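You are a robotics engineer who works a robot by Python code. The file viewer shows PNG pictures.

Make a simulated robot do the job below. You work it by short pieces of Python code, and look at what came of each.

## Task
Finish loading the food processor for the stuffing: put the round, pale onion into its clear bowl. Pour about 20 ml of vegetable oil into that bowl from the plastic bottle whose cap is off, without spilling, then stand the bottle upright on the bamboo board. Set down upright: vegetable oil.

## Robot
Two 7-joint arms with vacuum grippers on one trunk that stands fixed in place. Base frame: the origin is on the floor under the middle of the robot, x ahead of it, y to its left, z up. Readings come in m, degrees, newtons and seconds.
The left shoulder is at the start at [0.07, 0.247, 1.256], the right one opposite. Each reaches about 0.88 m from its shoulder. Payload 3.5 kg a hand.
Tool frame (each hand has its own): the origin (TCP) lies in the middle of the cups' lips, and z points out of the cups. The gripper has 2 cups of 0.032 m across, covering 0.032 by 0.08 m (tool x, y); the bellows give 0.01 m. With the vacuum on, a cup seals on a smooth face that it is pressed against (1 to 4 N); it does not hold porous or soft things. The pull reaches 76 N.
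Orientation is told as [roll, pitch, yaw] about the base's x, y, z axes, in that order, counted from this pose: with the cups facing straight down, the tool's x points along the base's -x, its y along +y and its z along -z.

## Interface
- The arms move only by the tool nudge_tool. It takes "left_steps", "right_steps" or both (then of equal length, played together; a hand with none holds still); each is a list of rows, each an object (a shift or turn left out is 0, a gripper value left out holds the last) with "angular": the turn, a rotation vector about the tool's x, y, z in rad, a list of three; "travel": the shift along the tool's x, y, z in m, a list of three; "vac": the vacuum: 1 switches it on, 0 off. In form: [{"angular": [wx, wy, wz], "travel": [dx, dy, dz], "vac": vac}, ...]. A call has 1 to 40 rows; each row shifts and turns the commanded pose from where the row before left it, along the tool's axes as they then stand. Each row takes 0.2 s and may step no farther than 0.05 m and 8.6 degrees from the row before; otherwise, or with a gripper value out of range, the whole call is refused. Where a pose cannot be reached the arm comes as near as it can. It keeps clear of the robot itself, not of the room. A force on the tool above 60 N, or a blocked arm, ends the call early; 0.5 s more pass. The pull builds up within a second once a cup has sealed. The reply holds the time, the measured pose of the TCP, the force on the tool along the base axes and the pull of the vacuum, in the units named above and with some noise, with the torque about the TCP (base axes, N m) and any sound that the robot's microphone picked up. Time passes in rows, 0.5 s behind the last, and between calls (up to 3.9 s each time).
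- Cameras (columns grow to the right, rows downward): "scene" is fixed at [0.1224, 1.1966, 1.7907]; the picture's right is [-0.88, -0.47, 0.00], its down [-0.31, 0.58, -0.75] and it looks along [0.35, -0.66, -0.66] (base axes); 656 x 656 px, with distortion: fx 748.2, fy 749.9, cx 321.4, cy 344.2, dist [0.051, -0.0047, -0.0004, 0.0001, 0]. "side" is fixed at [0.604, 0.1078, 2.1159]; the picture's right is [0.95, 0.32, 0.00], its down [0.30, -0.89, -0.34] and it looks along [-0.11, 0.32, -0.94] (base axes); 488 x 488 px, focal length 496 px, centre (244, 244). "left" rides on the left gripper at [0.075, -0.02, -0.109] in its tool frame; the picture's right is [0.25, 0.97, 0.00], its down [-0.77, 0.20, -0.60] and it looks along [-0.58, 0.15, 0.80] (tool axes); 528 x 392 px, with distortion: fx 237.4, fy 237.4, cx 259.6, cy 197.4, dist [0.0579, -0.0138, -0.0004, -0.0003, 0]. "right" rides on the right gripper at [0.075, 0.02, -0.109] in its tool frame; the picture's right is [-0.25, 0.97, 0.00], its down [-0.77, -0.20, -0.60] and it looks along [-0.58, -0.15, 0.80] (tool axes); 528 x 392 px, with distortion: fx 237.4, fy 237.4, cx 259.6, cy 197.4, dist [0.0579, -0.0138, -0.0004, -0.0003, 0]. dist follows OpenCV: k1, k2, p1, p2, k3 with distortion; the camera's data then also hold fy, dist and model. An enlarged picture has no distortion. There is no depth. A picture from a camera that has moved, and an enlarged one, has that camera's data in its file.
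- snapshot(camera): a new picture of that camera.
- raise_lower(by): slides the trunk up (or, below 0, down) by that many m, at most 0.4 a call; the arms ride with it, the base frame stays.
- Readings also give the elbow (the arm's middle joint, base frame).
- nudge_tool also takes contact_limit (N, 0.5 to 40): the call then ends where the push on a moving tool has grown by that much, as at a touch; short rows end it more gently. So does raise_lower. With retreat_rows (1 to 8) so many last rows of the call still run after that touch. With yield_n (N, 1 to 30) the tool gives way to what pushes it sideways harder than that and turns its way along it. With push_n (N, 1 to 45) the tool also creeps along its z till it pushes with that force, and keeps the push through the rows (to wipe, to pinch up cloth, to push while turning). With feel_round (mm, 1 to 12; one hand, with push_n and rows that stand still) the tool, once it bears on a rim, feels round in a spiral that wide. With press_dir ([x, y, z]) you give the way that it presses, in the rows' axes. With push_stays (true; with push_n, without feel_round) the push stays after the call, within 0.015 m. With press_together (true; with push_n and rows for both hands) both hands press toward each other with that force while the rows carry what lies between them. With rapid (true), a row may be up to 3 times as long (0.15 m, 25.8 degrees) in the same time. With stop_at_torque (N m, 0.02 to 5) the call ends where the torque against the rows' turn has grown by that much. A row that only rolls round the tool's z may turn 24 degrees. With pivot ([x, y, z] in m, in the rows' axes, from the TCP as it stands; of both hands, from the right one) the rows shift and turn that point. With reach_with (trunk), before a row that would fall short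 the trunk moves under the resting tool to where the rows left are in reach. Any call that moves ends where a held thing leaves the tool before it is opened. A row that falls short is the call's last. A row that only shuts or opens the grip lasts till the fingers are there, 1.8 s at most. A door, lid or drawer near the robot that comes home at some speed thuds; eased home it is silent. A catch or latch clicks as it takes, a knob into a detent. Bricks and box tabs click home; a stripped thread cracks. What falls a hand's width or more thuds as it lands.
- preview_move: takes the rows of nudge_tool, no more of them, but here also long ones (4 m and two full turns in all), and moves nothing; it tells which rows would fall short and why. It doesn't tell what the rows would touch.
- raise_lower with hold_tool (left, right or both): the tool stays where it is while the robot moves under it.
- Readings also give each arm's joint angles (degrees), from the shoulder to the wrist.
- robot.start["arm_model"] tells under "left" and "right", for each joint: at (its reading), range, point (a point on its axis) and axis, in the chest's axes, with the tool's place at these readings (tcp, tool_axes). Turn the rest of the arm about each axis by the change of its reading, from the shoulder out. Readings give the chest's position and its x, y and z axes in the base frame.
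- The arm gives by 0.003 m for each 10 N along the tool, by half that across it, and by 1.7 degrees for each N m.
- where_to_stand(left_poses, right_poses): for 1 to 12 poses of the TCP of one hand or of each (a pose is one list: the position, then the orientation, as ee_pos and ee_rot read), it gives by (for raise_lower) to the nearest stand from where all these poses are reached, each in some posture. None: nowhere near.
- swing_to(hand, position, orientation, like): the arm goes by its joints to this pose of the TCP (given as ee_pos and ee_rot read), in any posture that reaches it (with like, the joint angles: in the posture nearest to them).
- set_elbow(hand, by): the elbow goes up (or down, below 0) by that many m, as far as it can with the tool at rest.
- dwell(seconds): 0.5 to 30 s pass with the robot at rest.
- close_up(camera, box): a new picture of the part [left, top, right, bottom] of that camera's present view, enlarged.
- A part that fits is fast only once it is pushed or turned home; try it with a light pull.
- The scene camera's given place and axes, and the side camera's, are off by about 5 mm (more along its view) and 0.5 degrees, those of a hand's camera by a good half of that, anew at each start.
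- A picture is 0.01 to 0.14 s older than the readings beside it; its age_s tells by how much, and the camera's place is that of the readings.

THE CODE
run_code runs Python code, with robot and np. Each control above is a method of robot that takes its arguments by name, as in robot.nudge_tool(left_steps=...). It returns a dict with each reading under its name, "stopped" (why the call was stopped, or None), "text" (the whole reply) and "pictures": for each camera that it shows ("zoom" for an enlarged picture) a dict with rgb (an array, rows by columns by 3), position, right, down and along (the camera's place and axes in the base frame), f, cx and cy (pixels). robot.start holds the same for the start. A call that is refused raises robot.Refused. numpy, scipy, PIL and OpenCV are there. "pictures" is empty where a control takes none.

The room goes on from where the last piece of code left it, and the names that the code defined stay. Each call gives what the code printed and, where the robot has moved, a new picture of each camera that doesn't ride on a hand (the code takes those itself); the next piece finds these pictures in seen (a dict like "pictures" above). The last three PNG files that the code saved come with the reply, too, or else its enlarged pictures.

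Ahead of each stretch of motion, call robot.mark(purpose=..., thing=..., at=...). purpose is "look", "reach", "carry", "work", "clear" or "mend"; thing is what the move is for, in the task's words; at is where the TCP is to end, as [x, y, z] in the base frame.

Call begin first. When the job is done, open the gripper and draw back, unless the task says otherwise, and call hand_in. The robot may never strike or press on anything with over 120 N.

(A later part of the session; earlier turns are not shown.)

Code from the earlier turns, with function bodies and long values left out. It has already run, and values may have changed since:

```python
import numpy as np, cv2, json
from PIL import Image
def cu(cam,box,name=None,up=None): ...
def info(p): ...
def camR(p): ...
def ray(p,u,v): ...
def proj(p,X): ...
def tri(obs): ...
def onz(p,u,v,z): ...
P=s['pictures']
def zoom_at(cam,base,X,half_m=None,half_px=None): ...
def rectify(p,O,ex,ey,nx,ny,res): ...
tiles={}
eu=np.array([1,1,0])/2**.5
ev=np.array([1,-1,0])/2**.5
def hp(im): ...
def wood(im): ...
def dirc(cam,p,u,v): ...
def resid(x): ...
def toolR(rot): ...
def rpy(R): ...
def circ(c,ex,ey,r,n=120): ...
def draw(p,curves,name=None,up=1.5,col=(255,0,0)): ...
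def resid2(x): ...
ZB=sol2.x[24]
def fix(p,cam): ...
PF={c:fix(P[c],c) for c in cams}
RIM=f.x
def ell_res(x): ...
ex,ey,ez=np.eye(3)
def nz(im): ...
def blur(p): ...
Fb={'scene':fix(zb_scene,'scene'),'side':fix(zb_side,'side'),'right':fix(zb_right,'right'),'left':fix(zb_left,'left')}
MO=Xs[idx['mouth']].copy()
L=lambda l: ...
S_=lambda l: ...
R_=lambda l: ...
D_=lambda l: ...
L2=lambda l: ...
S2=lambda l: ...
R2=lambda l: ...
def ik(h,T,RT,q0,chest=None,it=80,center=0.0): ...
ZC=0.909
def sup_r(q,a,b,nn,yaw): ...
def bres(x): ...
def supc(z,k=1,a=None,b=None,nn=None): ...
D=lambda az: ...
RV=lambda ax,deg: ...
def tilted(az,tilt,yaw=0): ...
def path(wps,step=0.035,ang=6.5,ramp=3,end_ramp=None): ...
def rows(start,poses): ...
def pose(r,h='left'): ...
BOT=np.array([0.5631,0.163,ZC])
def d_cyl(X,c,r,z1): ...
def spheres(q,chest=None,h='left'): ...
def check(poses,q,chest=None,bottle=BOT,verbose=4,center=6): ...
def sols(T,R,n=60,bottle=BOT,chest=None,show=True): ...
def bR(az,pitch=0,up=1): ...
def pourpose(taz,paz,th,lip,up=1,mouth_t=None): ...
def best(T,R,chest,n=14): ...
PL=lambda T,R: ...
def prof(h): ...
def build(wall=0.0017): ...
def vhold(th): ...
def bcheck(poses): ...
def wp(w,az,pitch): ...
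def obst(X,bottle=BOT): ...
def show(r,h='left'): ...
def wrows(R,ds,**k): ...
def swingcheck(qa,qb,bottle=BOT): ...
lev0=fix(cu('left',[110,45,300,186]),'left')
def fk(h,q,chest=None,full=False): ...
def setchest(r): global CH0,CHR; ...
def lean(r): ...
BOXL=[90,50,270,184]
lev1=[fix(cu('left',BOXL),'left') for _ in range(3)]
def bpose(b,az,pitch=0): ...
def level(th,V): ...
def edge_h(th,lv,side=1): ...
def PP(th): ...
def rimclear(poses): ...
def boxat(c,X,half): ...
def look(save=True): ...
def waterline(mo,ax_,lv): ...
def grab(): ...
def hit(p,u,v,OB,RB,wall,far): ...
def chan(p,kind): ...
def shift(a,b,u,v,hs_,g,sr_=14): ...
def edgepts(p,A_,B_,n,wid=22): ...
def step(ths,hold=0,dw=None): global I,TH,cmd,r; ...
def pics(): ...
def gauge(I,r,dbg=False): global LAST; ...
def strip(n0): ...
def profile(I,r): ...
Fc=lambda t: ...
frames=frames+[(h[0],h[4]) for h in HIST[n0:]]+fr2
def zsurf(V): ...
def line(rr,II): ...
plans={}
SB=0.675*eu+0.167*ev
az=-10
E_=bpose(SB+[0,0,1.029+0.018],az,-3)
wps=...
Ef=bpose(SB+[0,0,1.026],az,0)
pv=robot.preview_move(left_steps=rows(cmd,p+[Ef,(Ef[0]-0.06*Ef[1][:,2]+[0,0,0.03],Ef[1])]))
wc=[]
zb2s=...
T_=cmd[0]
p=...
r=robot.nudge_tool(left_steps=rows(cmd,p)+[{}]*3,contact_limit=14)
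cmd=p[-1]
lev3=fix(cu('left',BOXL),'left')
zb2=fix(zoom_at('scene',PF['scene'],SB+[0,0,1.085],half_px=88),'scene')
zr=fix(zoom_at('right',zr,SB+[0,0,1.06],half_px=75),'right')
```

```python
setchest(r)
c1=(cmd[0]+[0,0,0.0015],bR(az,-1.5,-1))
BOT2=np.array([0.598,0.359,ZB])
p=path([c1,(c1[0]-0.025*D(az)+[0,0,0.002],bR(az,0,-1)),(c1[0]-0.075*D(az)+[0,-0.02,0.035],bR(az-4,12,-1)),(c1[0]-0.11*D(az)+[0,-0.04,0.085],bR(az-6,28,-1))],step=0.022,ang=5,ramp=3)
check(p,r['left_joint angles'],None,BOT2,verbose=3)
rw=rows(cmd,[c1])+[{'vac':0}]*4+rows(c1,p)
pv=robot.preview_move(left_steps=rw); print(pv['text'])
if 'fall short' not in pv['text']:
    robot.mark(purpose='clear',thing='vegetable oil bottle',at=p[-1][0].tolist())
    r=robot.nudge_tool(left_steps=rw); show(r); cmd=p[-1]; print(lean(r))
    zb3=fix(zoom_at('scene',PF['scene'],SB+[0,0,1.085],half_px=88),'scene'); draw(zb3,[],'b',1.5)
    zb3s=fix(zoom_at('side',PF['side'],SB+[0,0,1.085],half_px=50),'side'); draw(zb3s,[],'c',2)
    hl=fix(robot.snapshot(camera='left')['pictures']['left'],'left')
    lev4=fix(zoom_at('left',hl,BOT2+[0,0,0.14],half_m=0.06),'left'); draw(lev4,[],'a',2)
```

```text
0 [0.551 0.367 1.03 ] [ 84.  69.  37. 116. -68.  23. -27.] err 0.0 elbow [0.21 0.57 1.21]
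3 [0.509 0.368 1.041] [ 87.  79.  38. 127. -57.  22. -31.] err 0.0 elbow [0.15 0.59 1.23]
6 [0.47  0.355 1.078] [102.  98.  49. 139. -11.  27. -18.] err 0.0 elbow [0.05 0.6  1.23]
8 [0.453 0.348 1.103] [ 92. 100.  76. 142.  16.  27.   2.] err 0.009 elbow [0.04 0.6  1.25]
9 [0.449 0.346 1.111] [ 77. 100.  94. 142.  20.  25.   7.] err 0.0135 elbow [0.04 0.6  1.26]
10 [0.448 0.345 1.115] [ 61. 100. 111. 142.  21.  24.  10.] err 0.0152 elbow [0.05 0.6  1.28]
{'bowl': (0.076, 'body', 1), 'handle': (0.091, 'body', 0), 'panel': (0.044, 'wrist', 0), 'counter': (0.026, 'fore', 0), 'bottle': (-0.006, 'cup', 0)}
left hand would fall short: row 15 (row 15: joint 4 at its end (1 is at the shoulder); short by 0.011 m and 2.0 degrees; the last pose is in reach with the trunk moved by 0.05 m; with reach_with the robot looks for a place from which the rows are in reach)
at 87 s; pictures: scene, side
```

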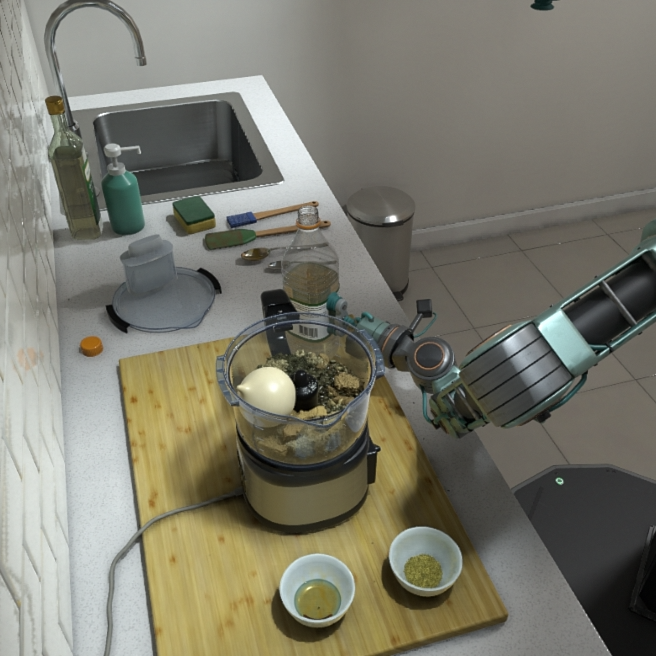

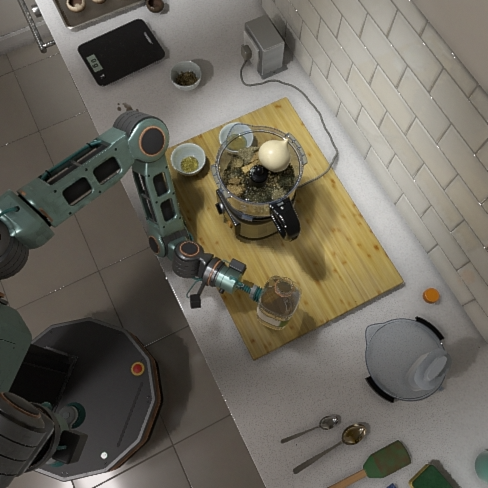

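```python
p=path([c1,(c1[0]-0.025*D(az)+[0,0,0.002],bR(az-1,0,-1)),(np.array([0.485,0.35,1.042]),bR(-20,5,-1)),(np.array([0.445,0.31,1.055]),bR(-32,10,-1))],step=0.022,ang=5,ramp=3)
check(p,r['left_joint angles'],None,BOT2,verbose=3)
rw=rows(cmd,[c1])+[{'vac':0}]*4+rows(c1,p)
pv=robot.preview_move(left_steps=rw); print(pv['text'])
if 'fall short' not in pv['text']:
    robot.mark(purpose='clear',thing='vegetable oil bottle',at=p[-1][0].tolist())
    r=robot.nudge_tool(left_steps=rw); show(r); cmd=p[-1]; print(lean(r))
    zb3=fix(zoom_at('scene',PF['scene'],SB+[0,0,1.085],half_px=88),'scene'); draw(zb3,[],'b',1.5)
    zb3s=fix(zoom_at('side',PF['side'],SB+[0,0,1.085],half_px=50),'side'); draw(zb3s,[],'c',2)
    hl=fix(robot.snapshot(camera='left')['pictures']['left'],'left')
    lev4=fix(zoom_at('left',hl,BOT2+[0,0,0.14],half_m=0.06),'left'); draw(lev4,[],'a',2)
```

```text
0 [0.551 0.367 1.03 ] [ 84.  69.  37. 116. -67.  23. -27.] err 0.0 elbow [0.21 0.57 1.21]
3 [0.509 0.365 1.036] [ 86.  78.  38. 124. -58.  17. -30.] err 0.0 elbow [0.16 0.59 1.22]
6 [0.463 0.332 1.048] [ 94.  91.  39. 133. -34.   8. -29.] err 0.0 elbow [0.08 0.6  1.23]
9 [0.445 0.31  1.055] [ 95.  95.  43. 136. -24.   5. -29.] err 0.0 elbow [0.06 0.6  1.23]
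{'bowl': (0.075, 'body', 2), 'handle': (0.09, 'body', 0), 'panel': (0.043, 'wrist', 0), 'counter': (0.027, 'fore', 0), 'bottle': (-0.006, 'cup', 0)}
every row is in reach
t 90.9 stopped None | pos [0.4451, 0.3094, 1.054] rot [-80.0, 0.0, 58.0] F [0.4, 0.2, -1.0] M [0.02, 0.0, 0.03] pull 0.1 
  q [103.6, 95.7, 35.0, 135.6, -22.2, 5.2, -28.9] elbow [0.0596, 0.6038, 1.2262] chest [-0.0001, 0.0007, 1.2561]
   left joints allow a turn about the tool's z of [140.0, -200.0]
[-0.01  0.    0.  ]
at 91 s; pictures: scene, side, b.png, c.png, a.png
```

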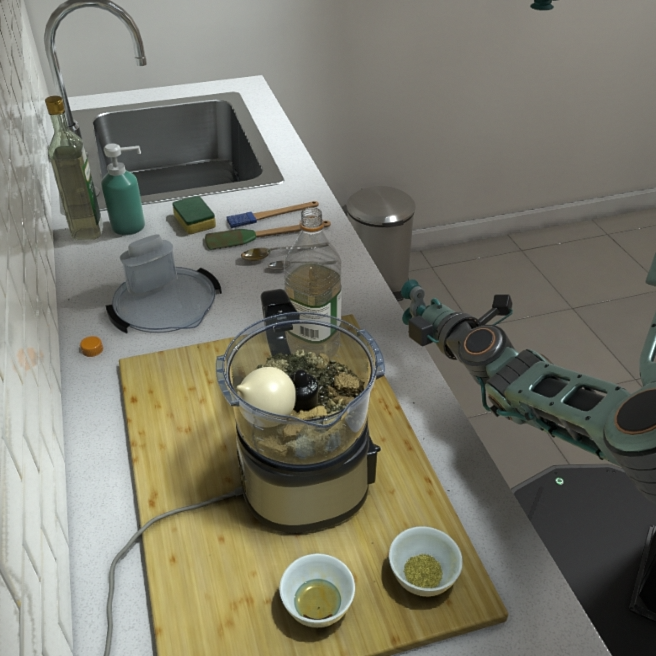

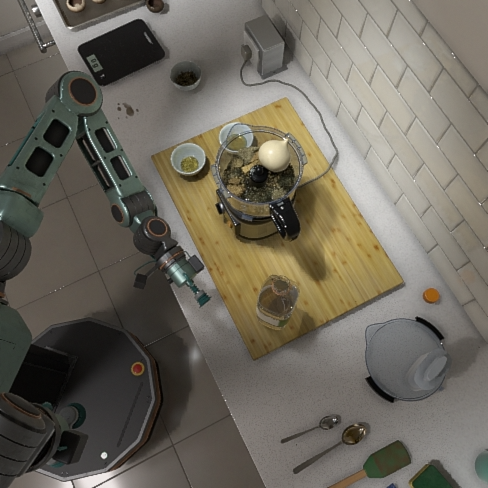

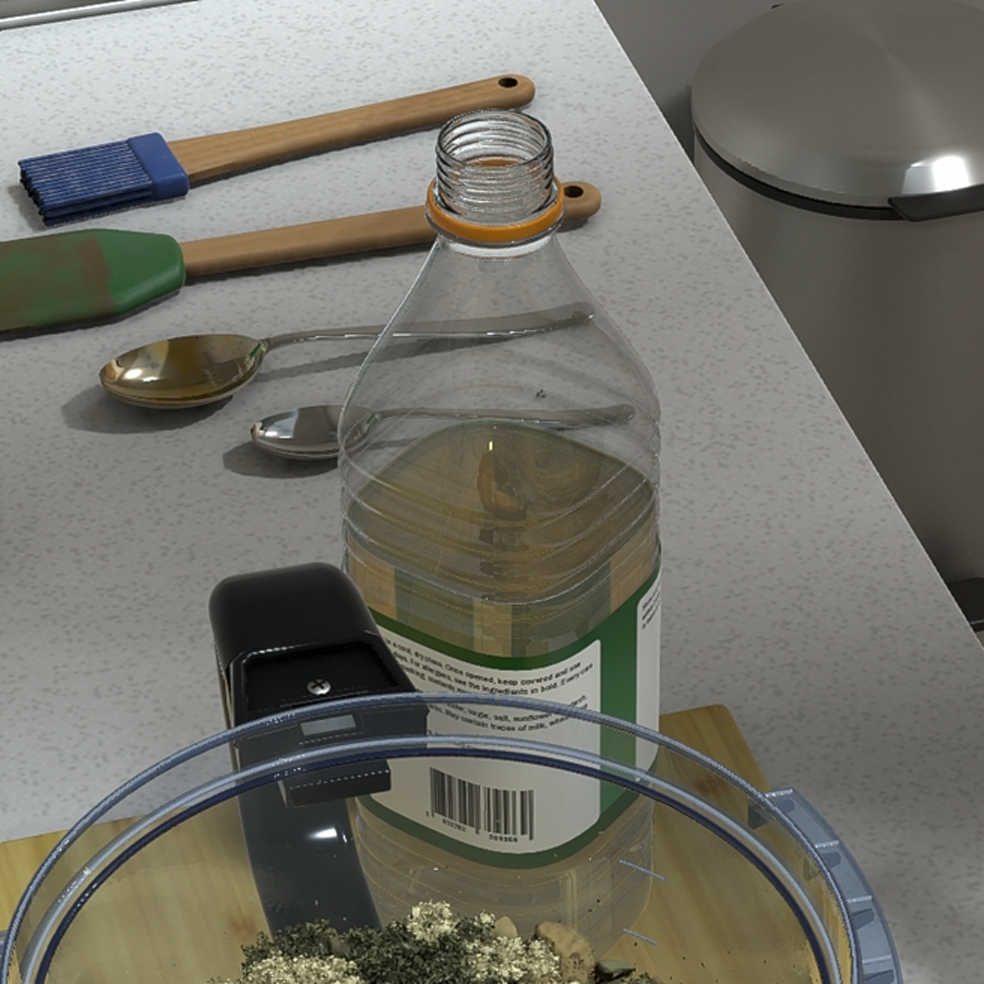

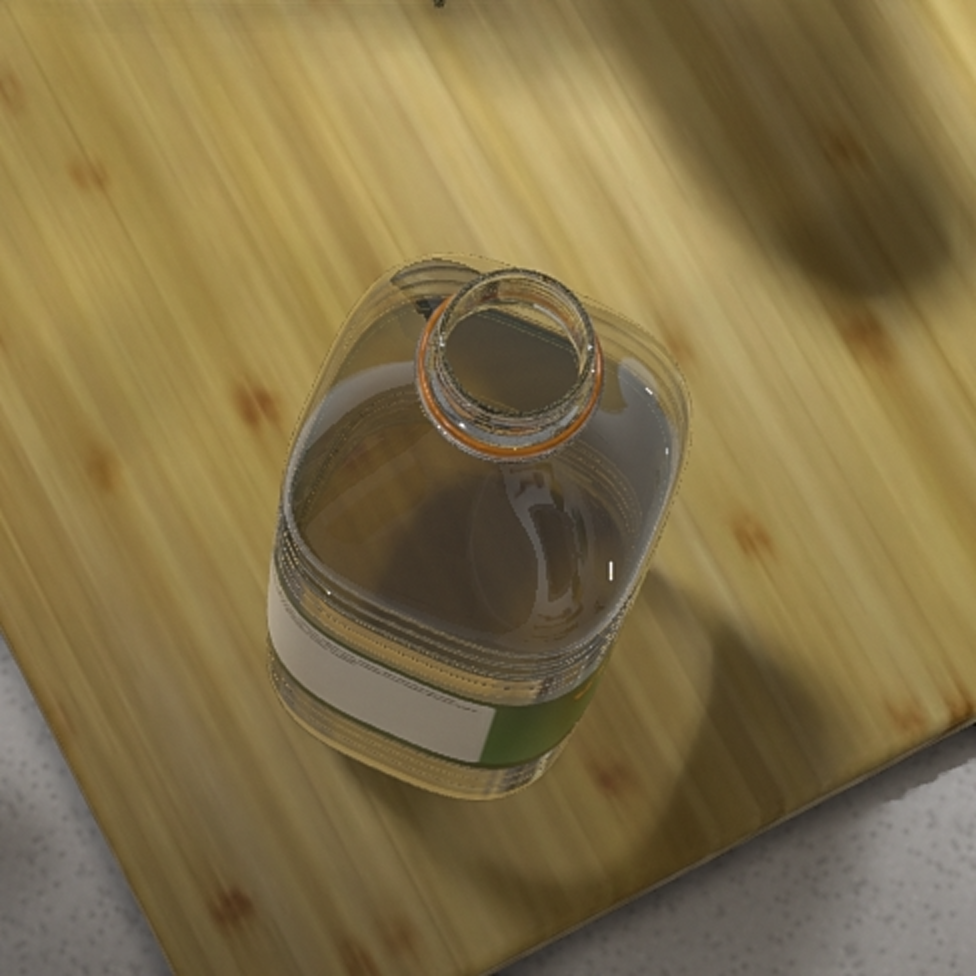

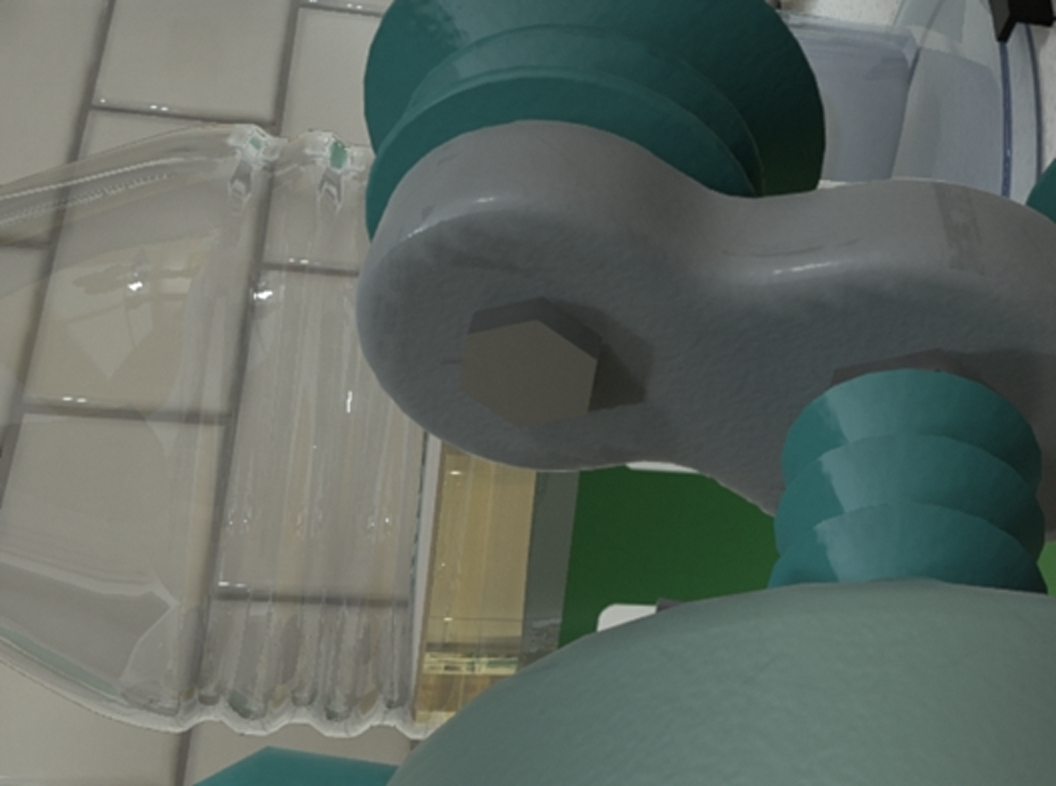

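```python
m3,e=tri([(zb3,495/1.5,140/1.5),(zb3s,517/2,345/2)]); print('mouth',m3,e)
def up_pose(c,z,az_): return np.array([c[0],c[1],z]),np.stack([D(az_),D(az_+90),ez],1)
def hh(p,l,k,pose_,wall): return np.array([hit(p,u/k,v/k,*pose_,wall,False)[2] for u,v in l])
P0=up_pose(BOT,ZC,-48); P3=up_pose(m3,ZB,-11)
a0=hh(lev0,[(396,600),(388,700),(387,760)],2.5,P0,0.0017).mean()-hh(lev0,[(637,600),(625,700),(618,755)],2.5,P0,0).mean()
a3=hh(lev4,[(439,500),(432,560),(425,620)],2,P3,0.0017).mean()-hh(lev4,[(576,500),(569,560),(562,620)],2,P3,0).mean()
print('level over label top, mm: before',round(a0*1000,1),'after',round(a3*1000,1),'ml',round((a0-a3)*5400,1))
def farh(p,l,pose_): return np.array([hit(p,*q,*pose_,0.0017,True)[2] for a_,b_ in l for q in edgepts(p,a_,b_,8,wid=9)])
f0=farh(Fb['scene'],[((275,253),(335,243))],up_pose(MO,MO[2]-.273,-48)); f3=farh(zb3,[((255,315),(300,288)),((360,286),(410,305))],up_pose(m3,m3[2]-.273,-11)); print(np.median(f0),np.median(f3),(np.median(f0)-np.median(f3))*5400)
Oo=np.array([0.1483,0.6718,ZB])-0.13*eu+0.15*ev; nx2,ny2=700,800
def mosaic(ts):
    acc=np.zeros((ny2,nx2,3),np.uint8)
    for t in ts:
        q=rectify(t,Oo,eu,ev,nx2,ny2,0.00065); m=cv2.erode((q.sum(2)>0).astype(np.uint8),np.ones((3,3)))>0; acc[m]=q[m]
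    return acc
now=[cu('side',[i*122,j*122,(i+1)*122,(j+1)*122]) for i in (1,2) for j in (1,2,3)]
Image.fromarray(np.hstack([mosaic(tiles['side']),mosaic(now)])).save('a.png')
draw(fix(cu('scene',[200,290,480,570]),'scene'),[circ(RIM[:3],ex,ey,RIM[3])],'b',1.6)
Image.fromarray(np.hstack([P['scene']['rgb'],robot.snapshot(camera='scene')['pictures']['scene']['rgb']])).save('c.png')
```

```text
mouth [0.5928 0.3605 1.2026] [np.float64(0.1), np.float64(0.1)]
level over label top, mm: before 21.0 after 17.1 ml 20.9
0.15474415576159328 0.15245438835372752 12.364744002475142
at 91 s; pictures: a.png, b.png, c.png
```

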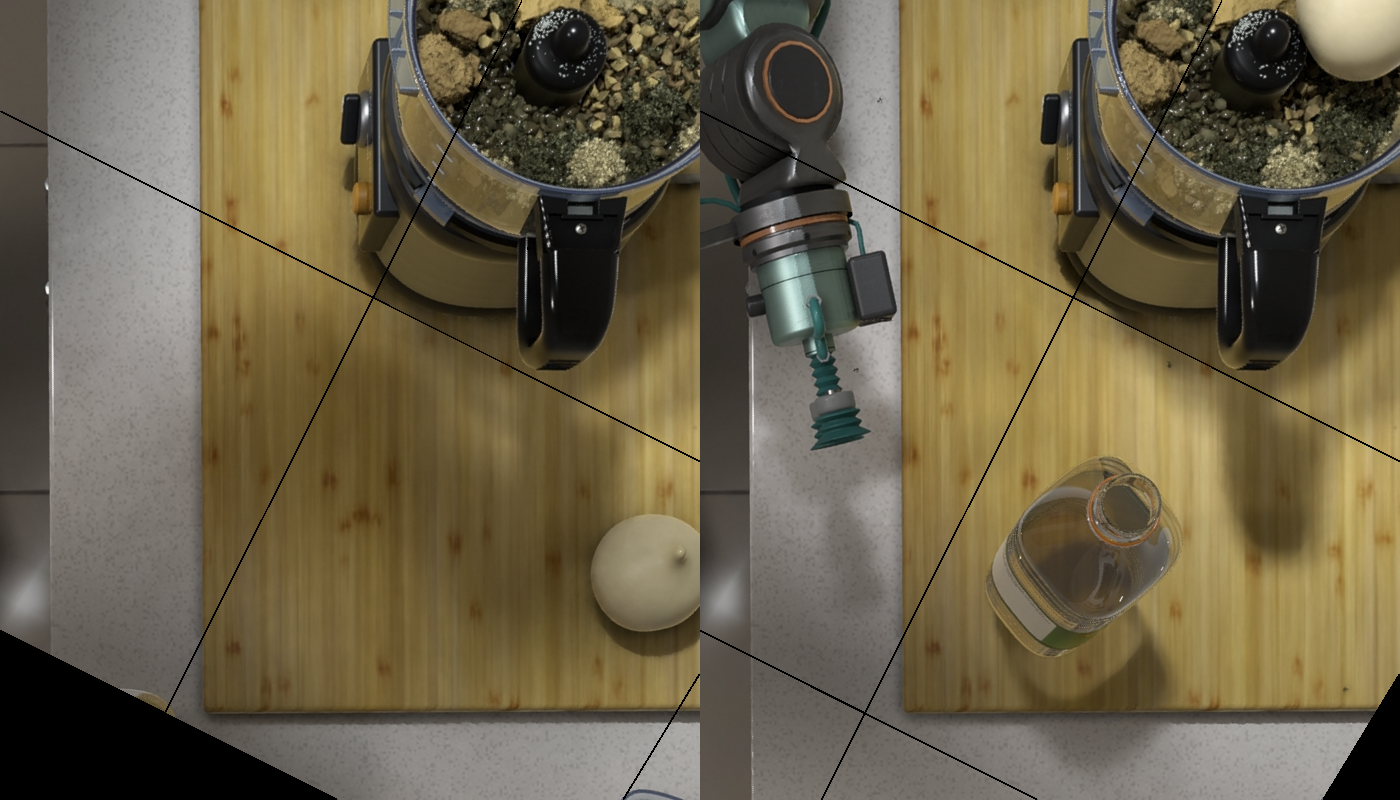

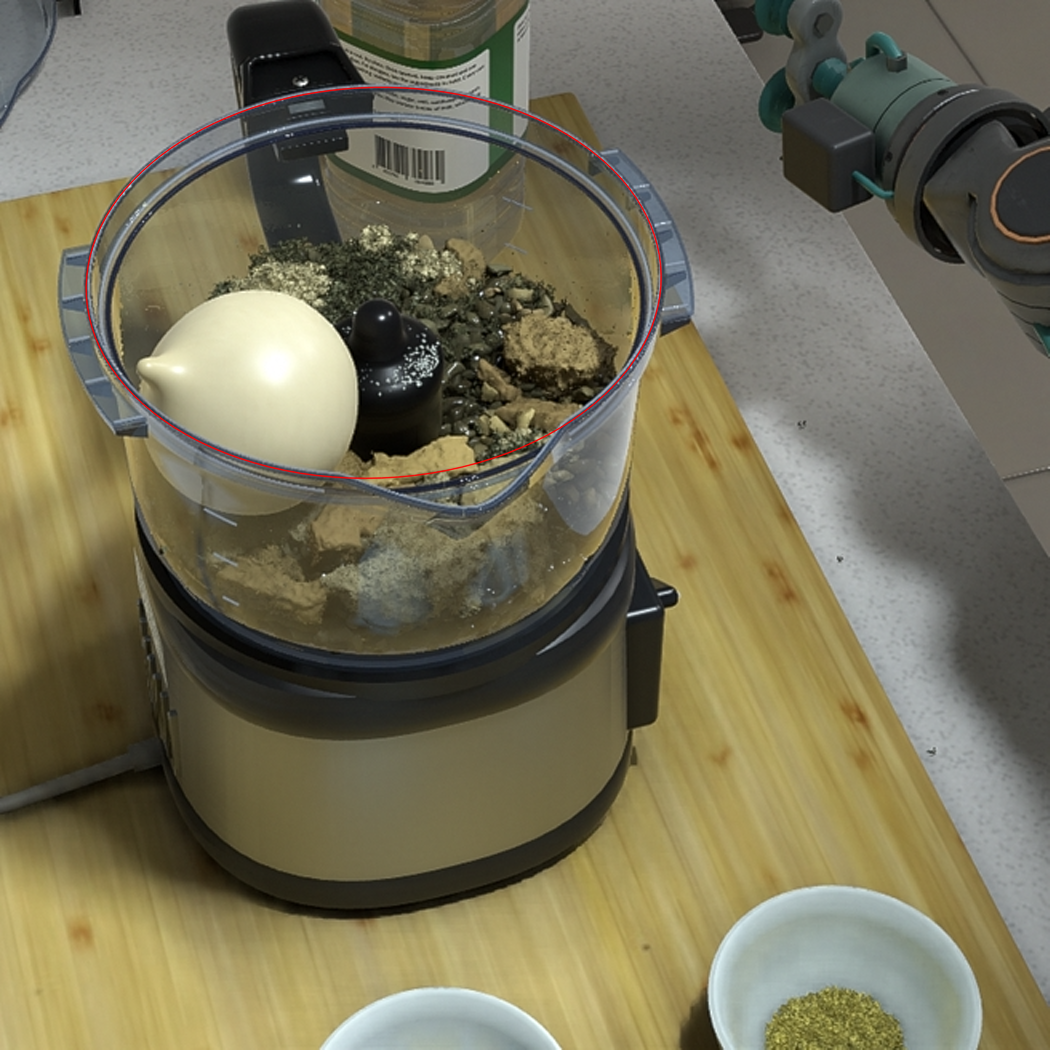

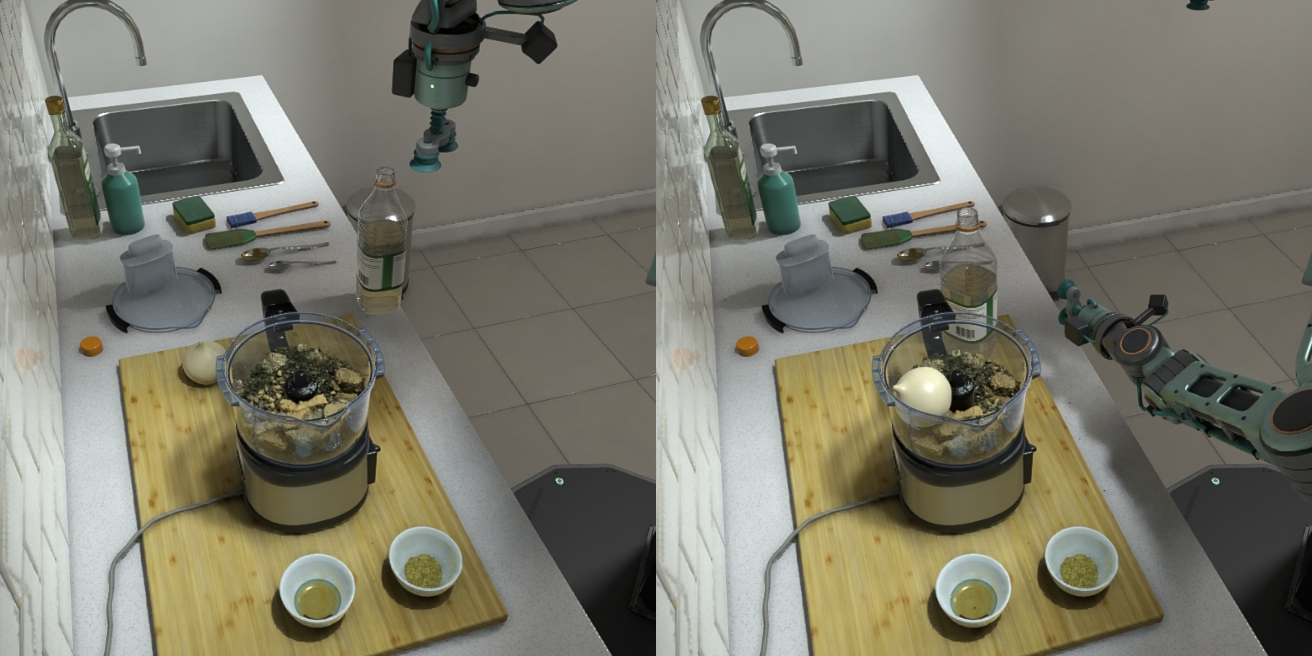

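```python
draw(cu('scene',[370,390,480,500]),[],'a',1.5)
draw(cu('scene',[265,540,375,650]),[],'b',1.2)
hr=fix(robot.snapshot(camera='right')['pictures']['right'],'right')
X=onz(zb3s,438/2,3/2,ZB); print(X)
draw(zoom_at('right',hr,X,half_px=33),[],'c',2)
for rr,II in frames:
    pc=rr['pictures'].get('scene') if rr.get('pictures') else None
    if pc is not None:
        g=pc['rgb'].astype(float).mean(2); print(rr['time_s'],[int(np.median(g[v-4:v+5,u-4:u+5])-g[v-2:v+3,u-2:u+3].min()) for u,v in ((448,490),(424,439),(414,403),(320,607))])
```

```text
[0.5447 0.5183 0.9293]
at 91 s; pictures: a.png, b.png, c.png
```

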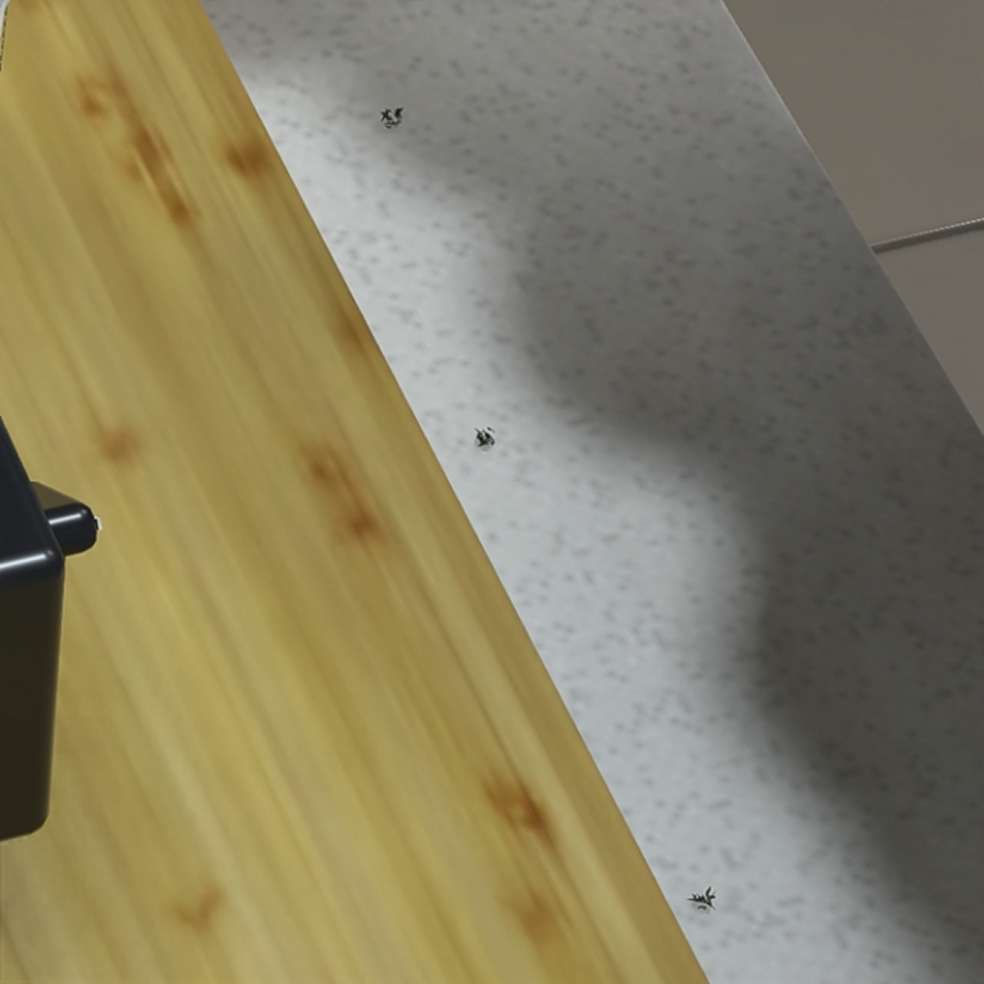

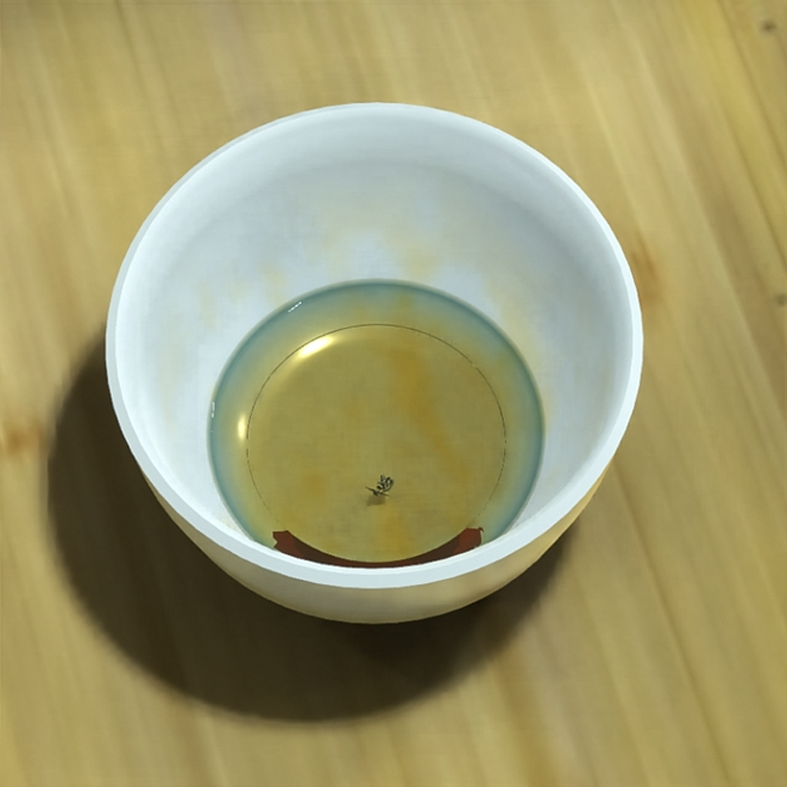

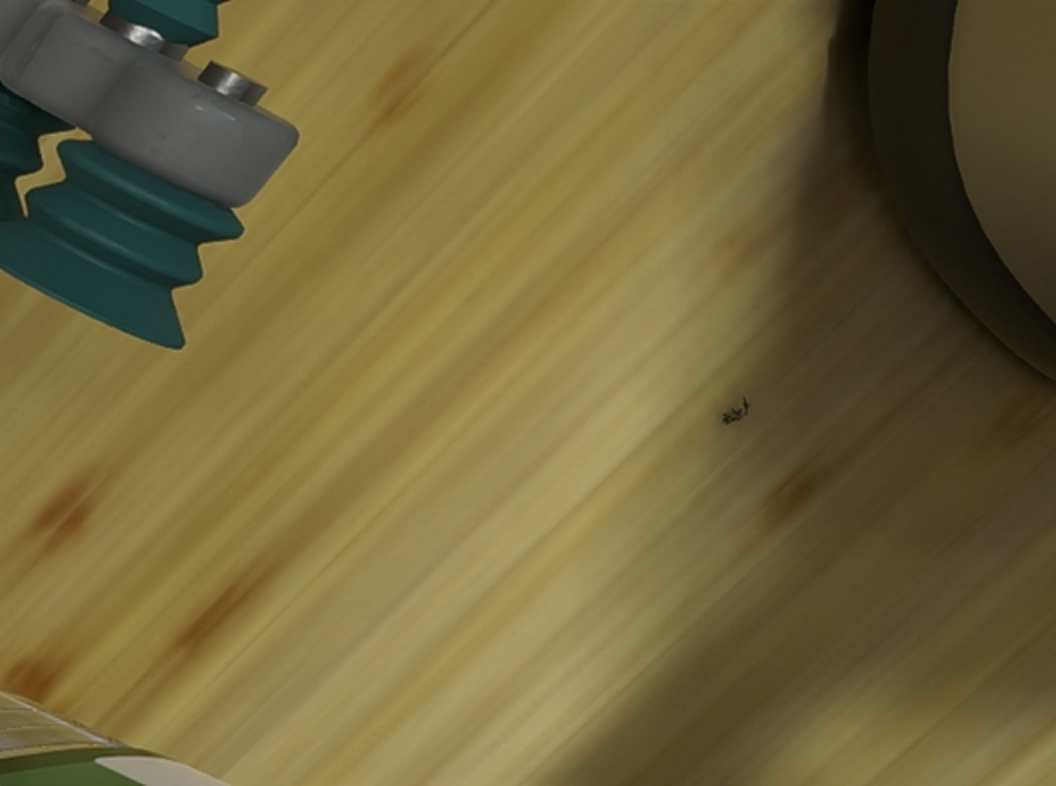

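Request:
hand_in()

```text
Handed in.
```

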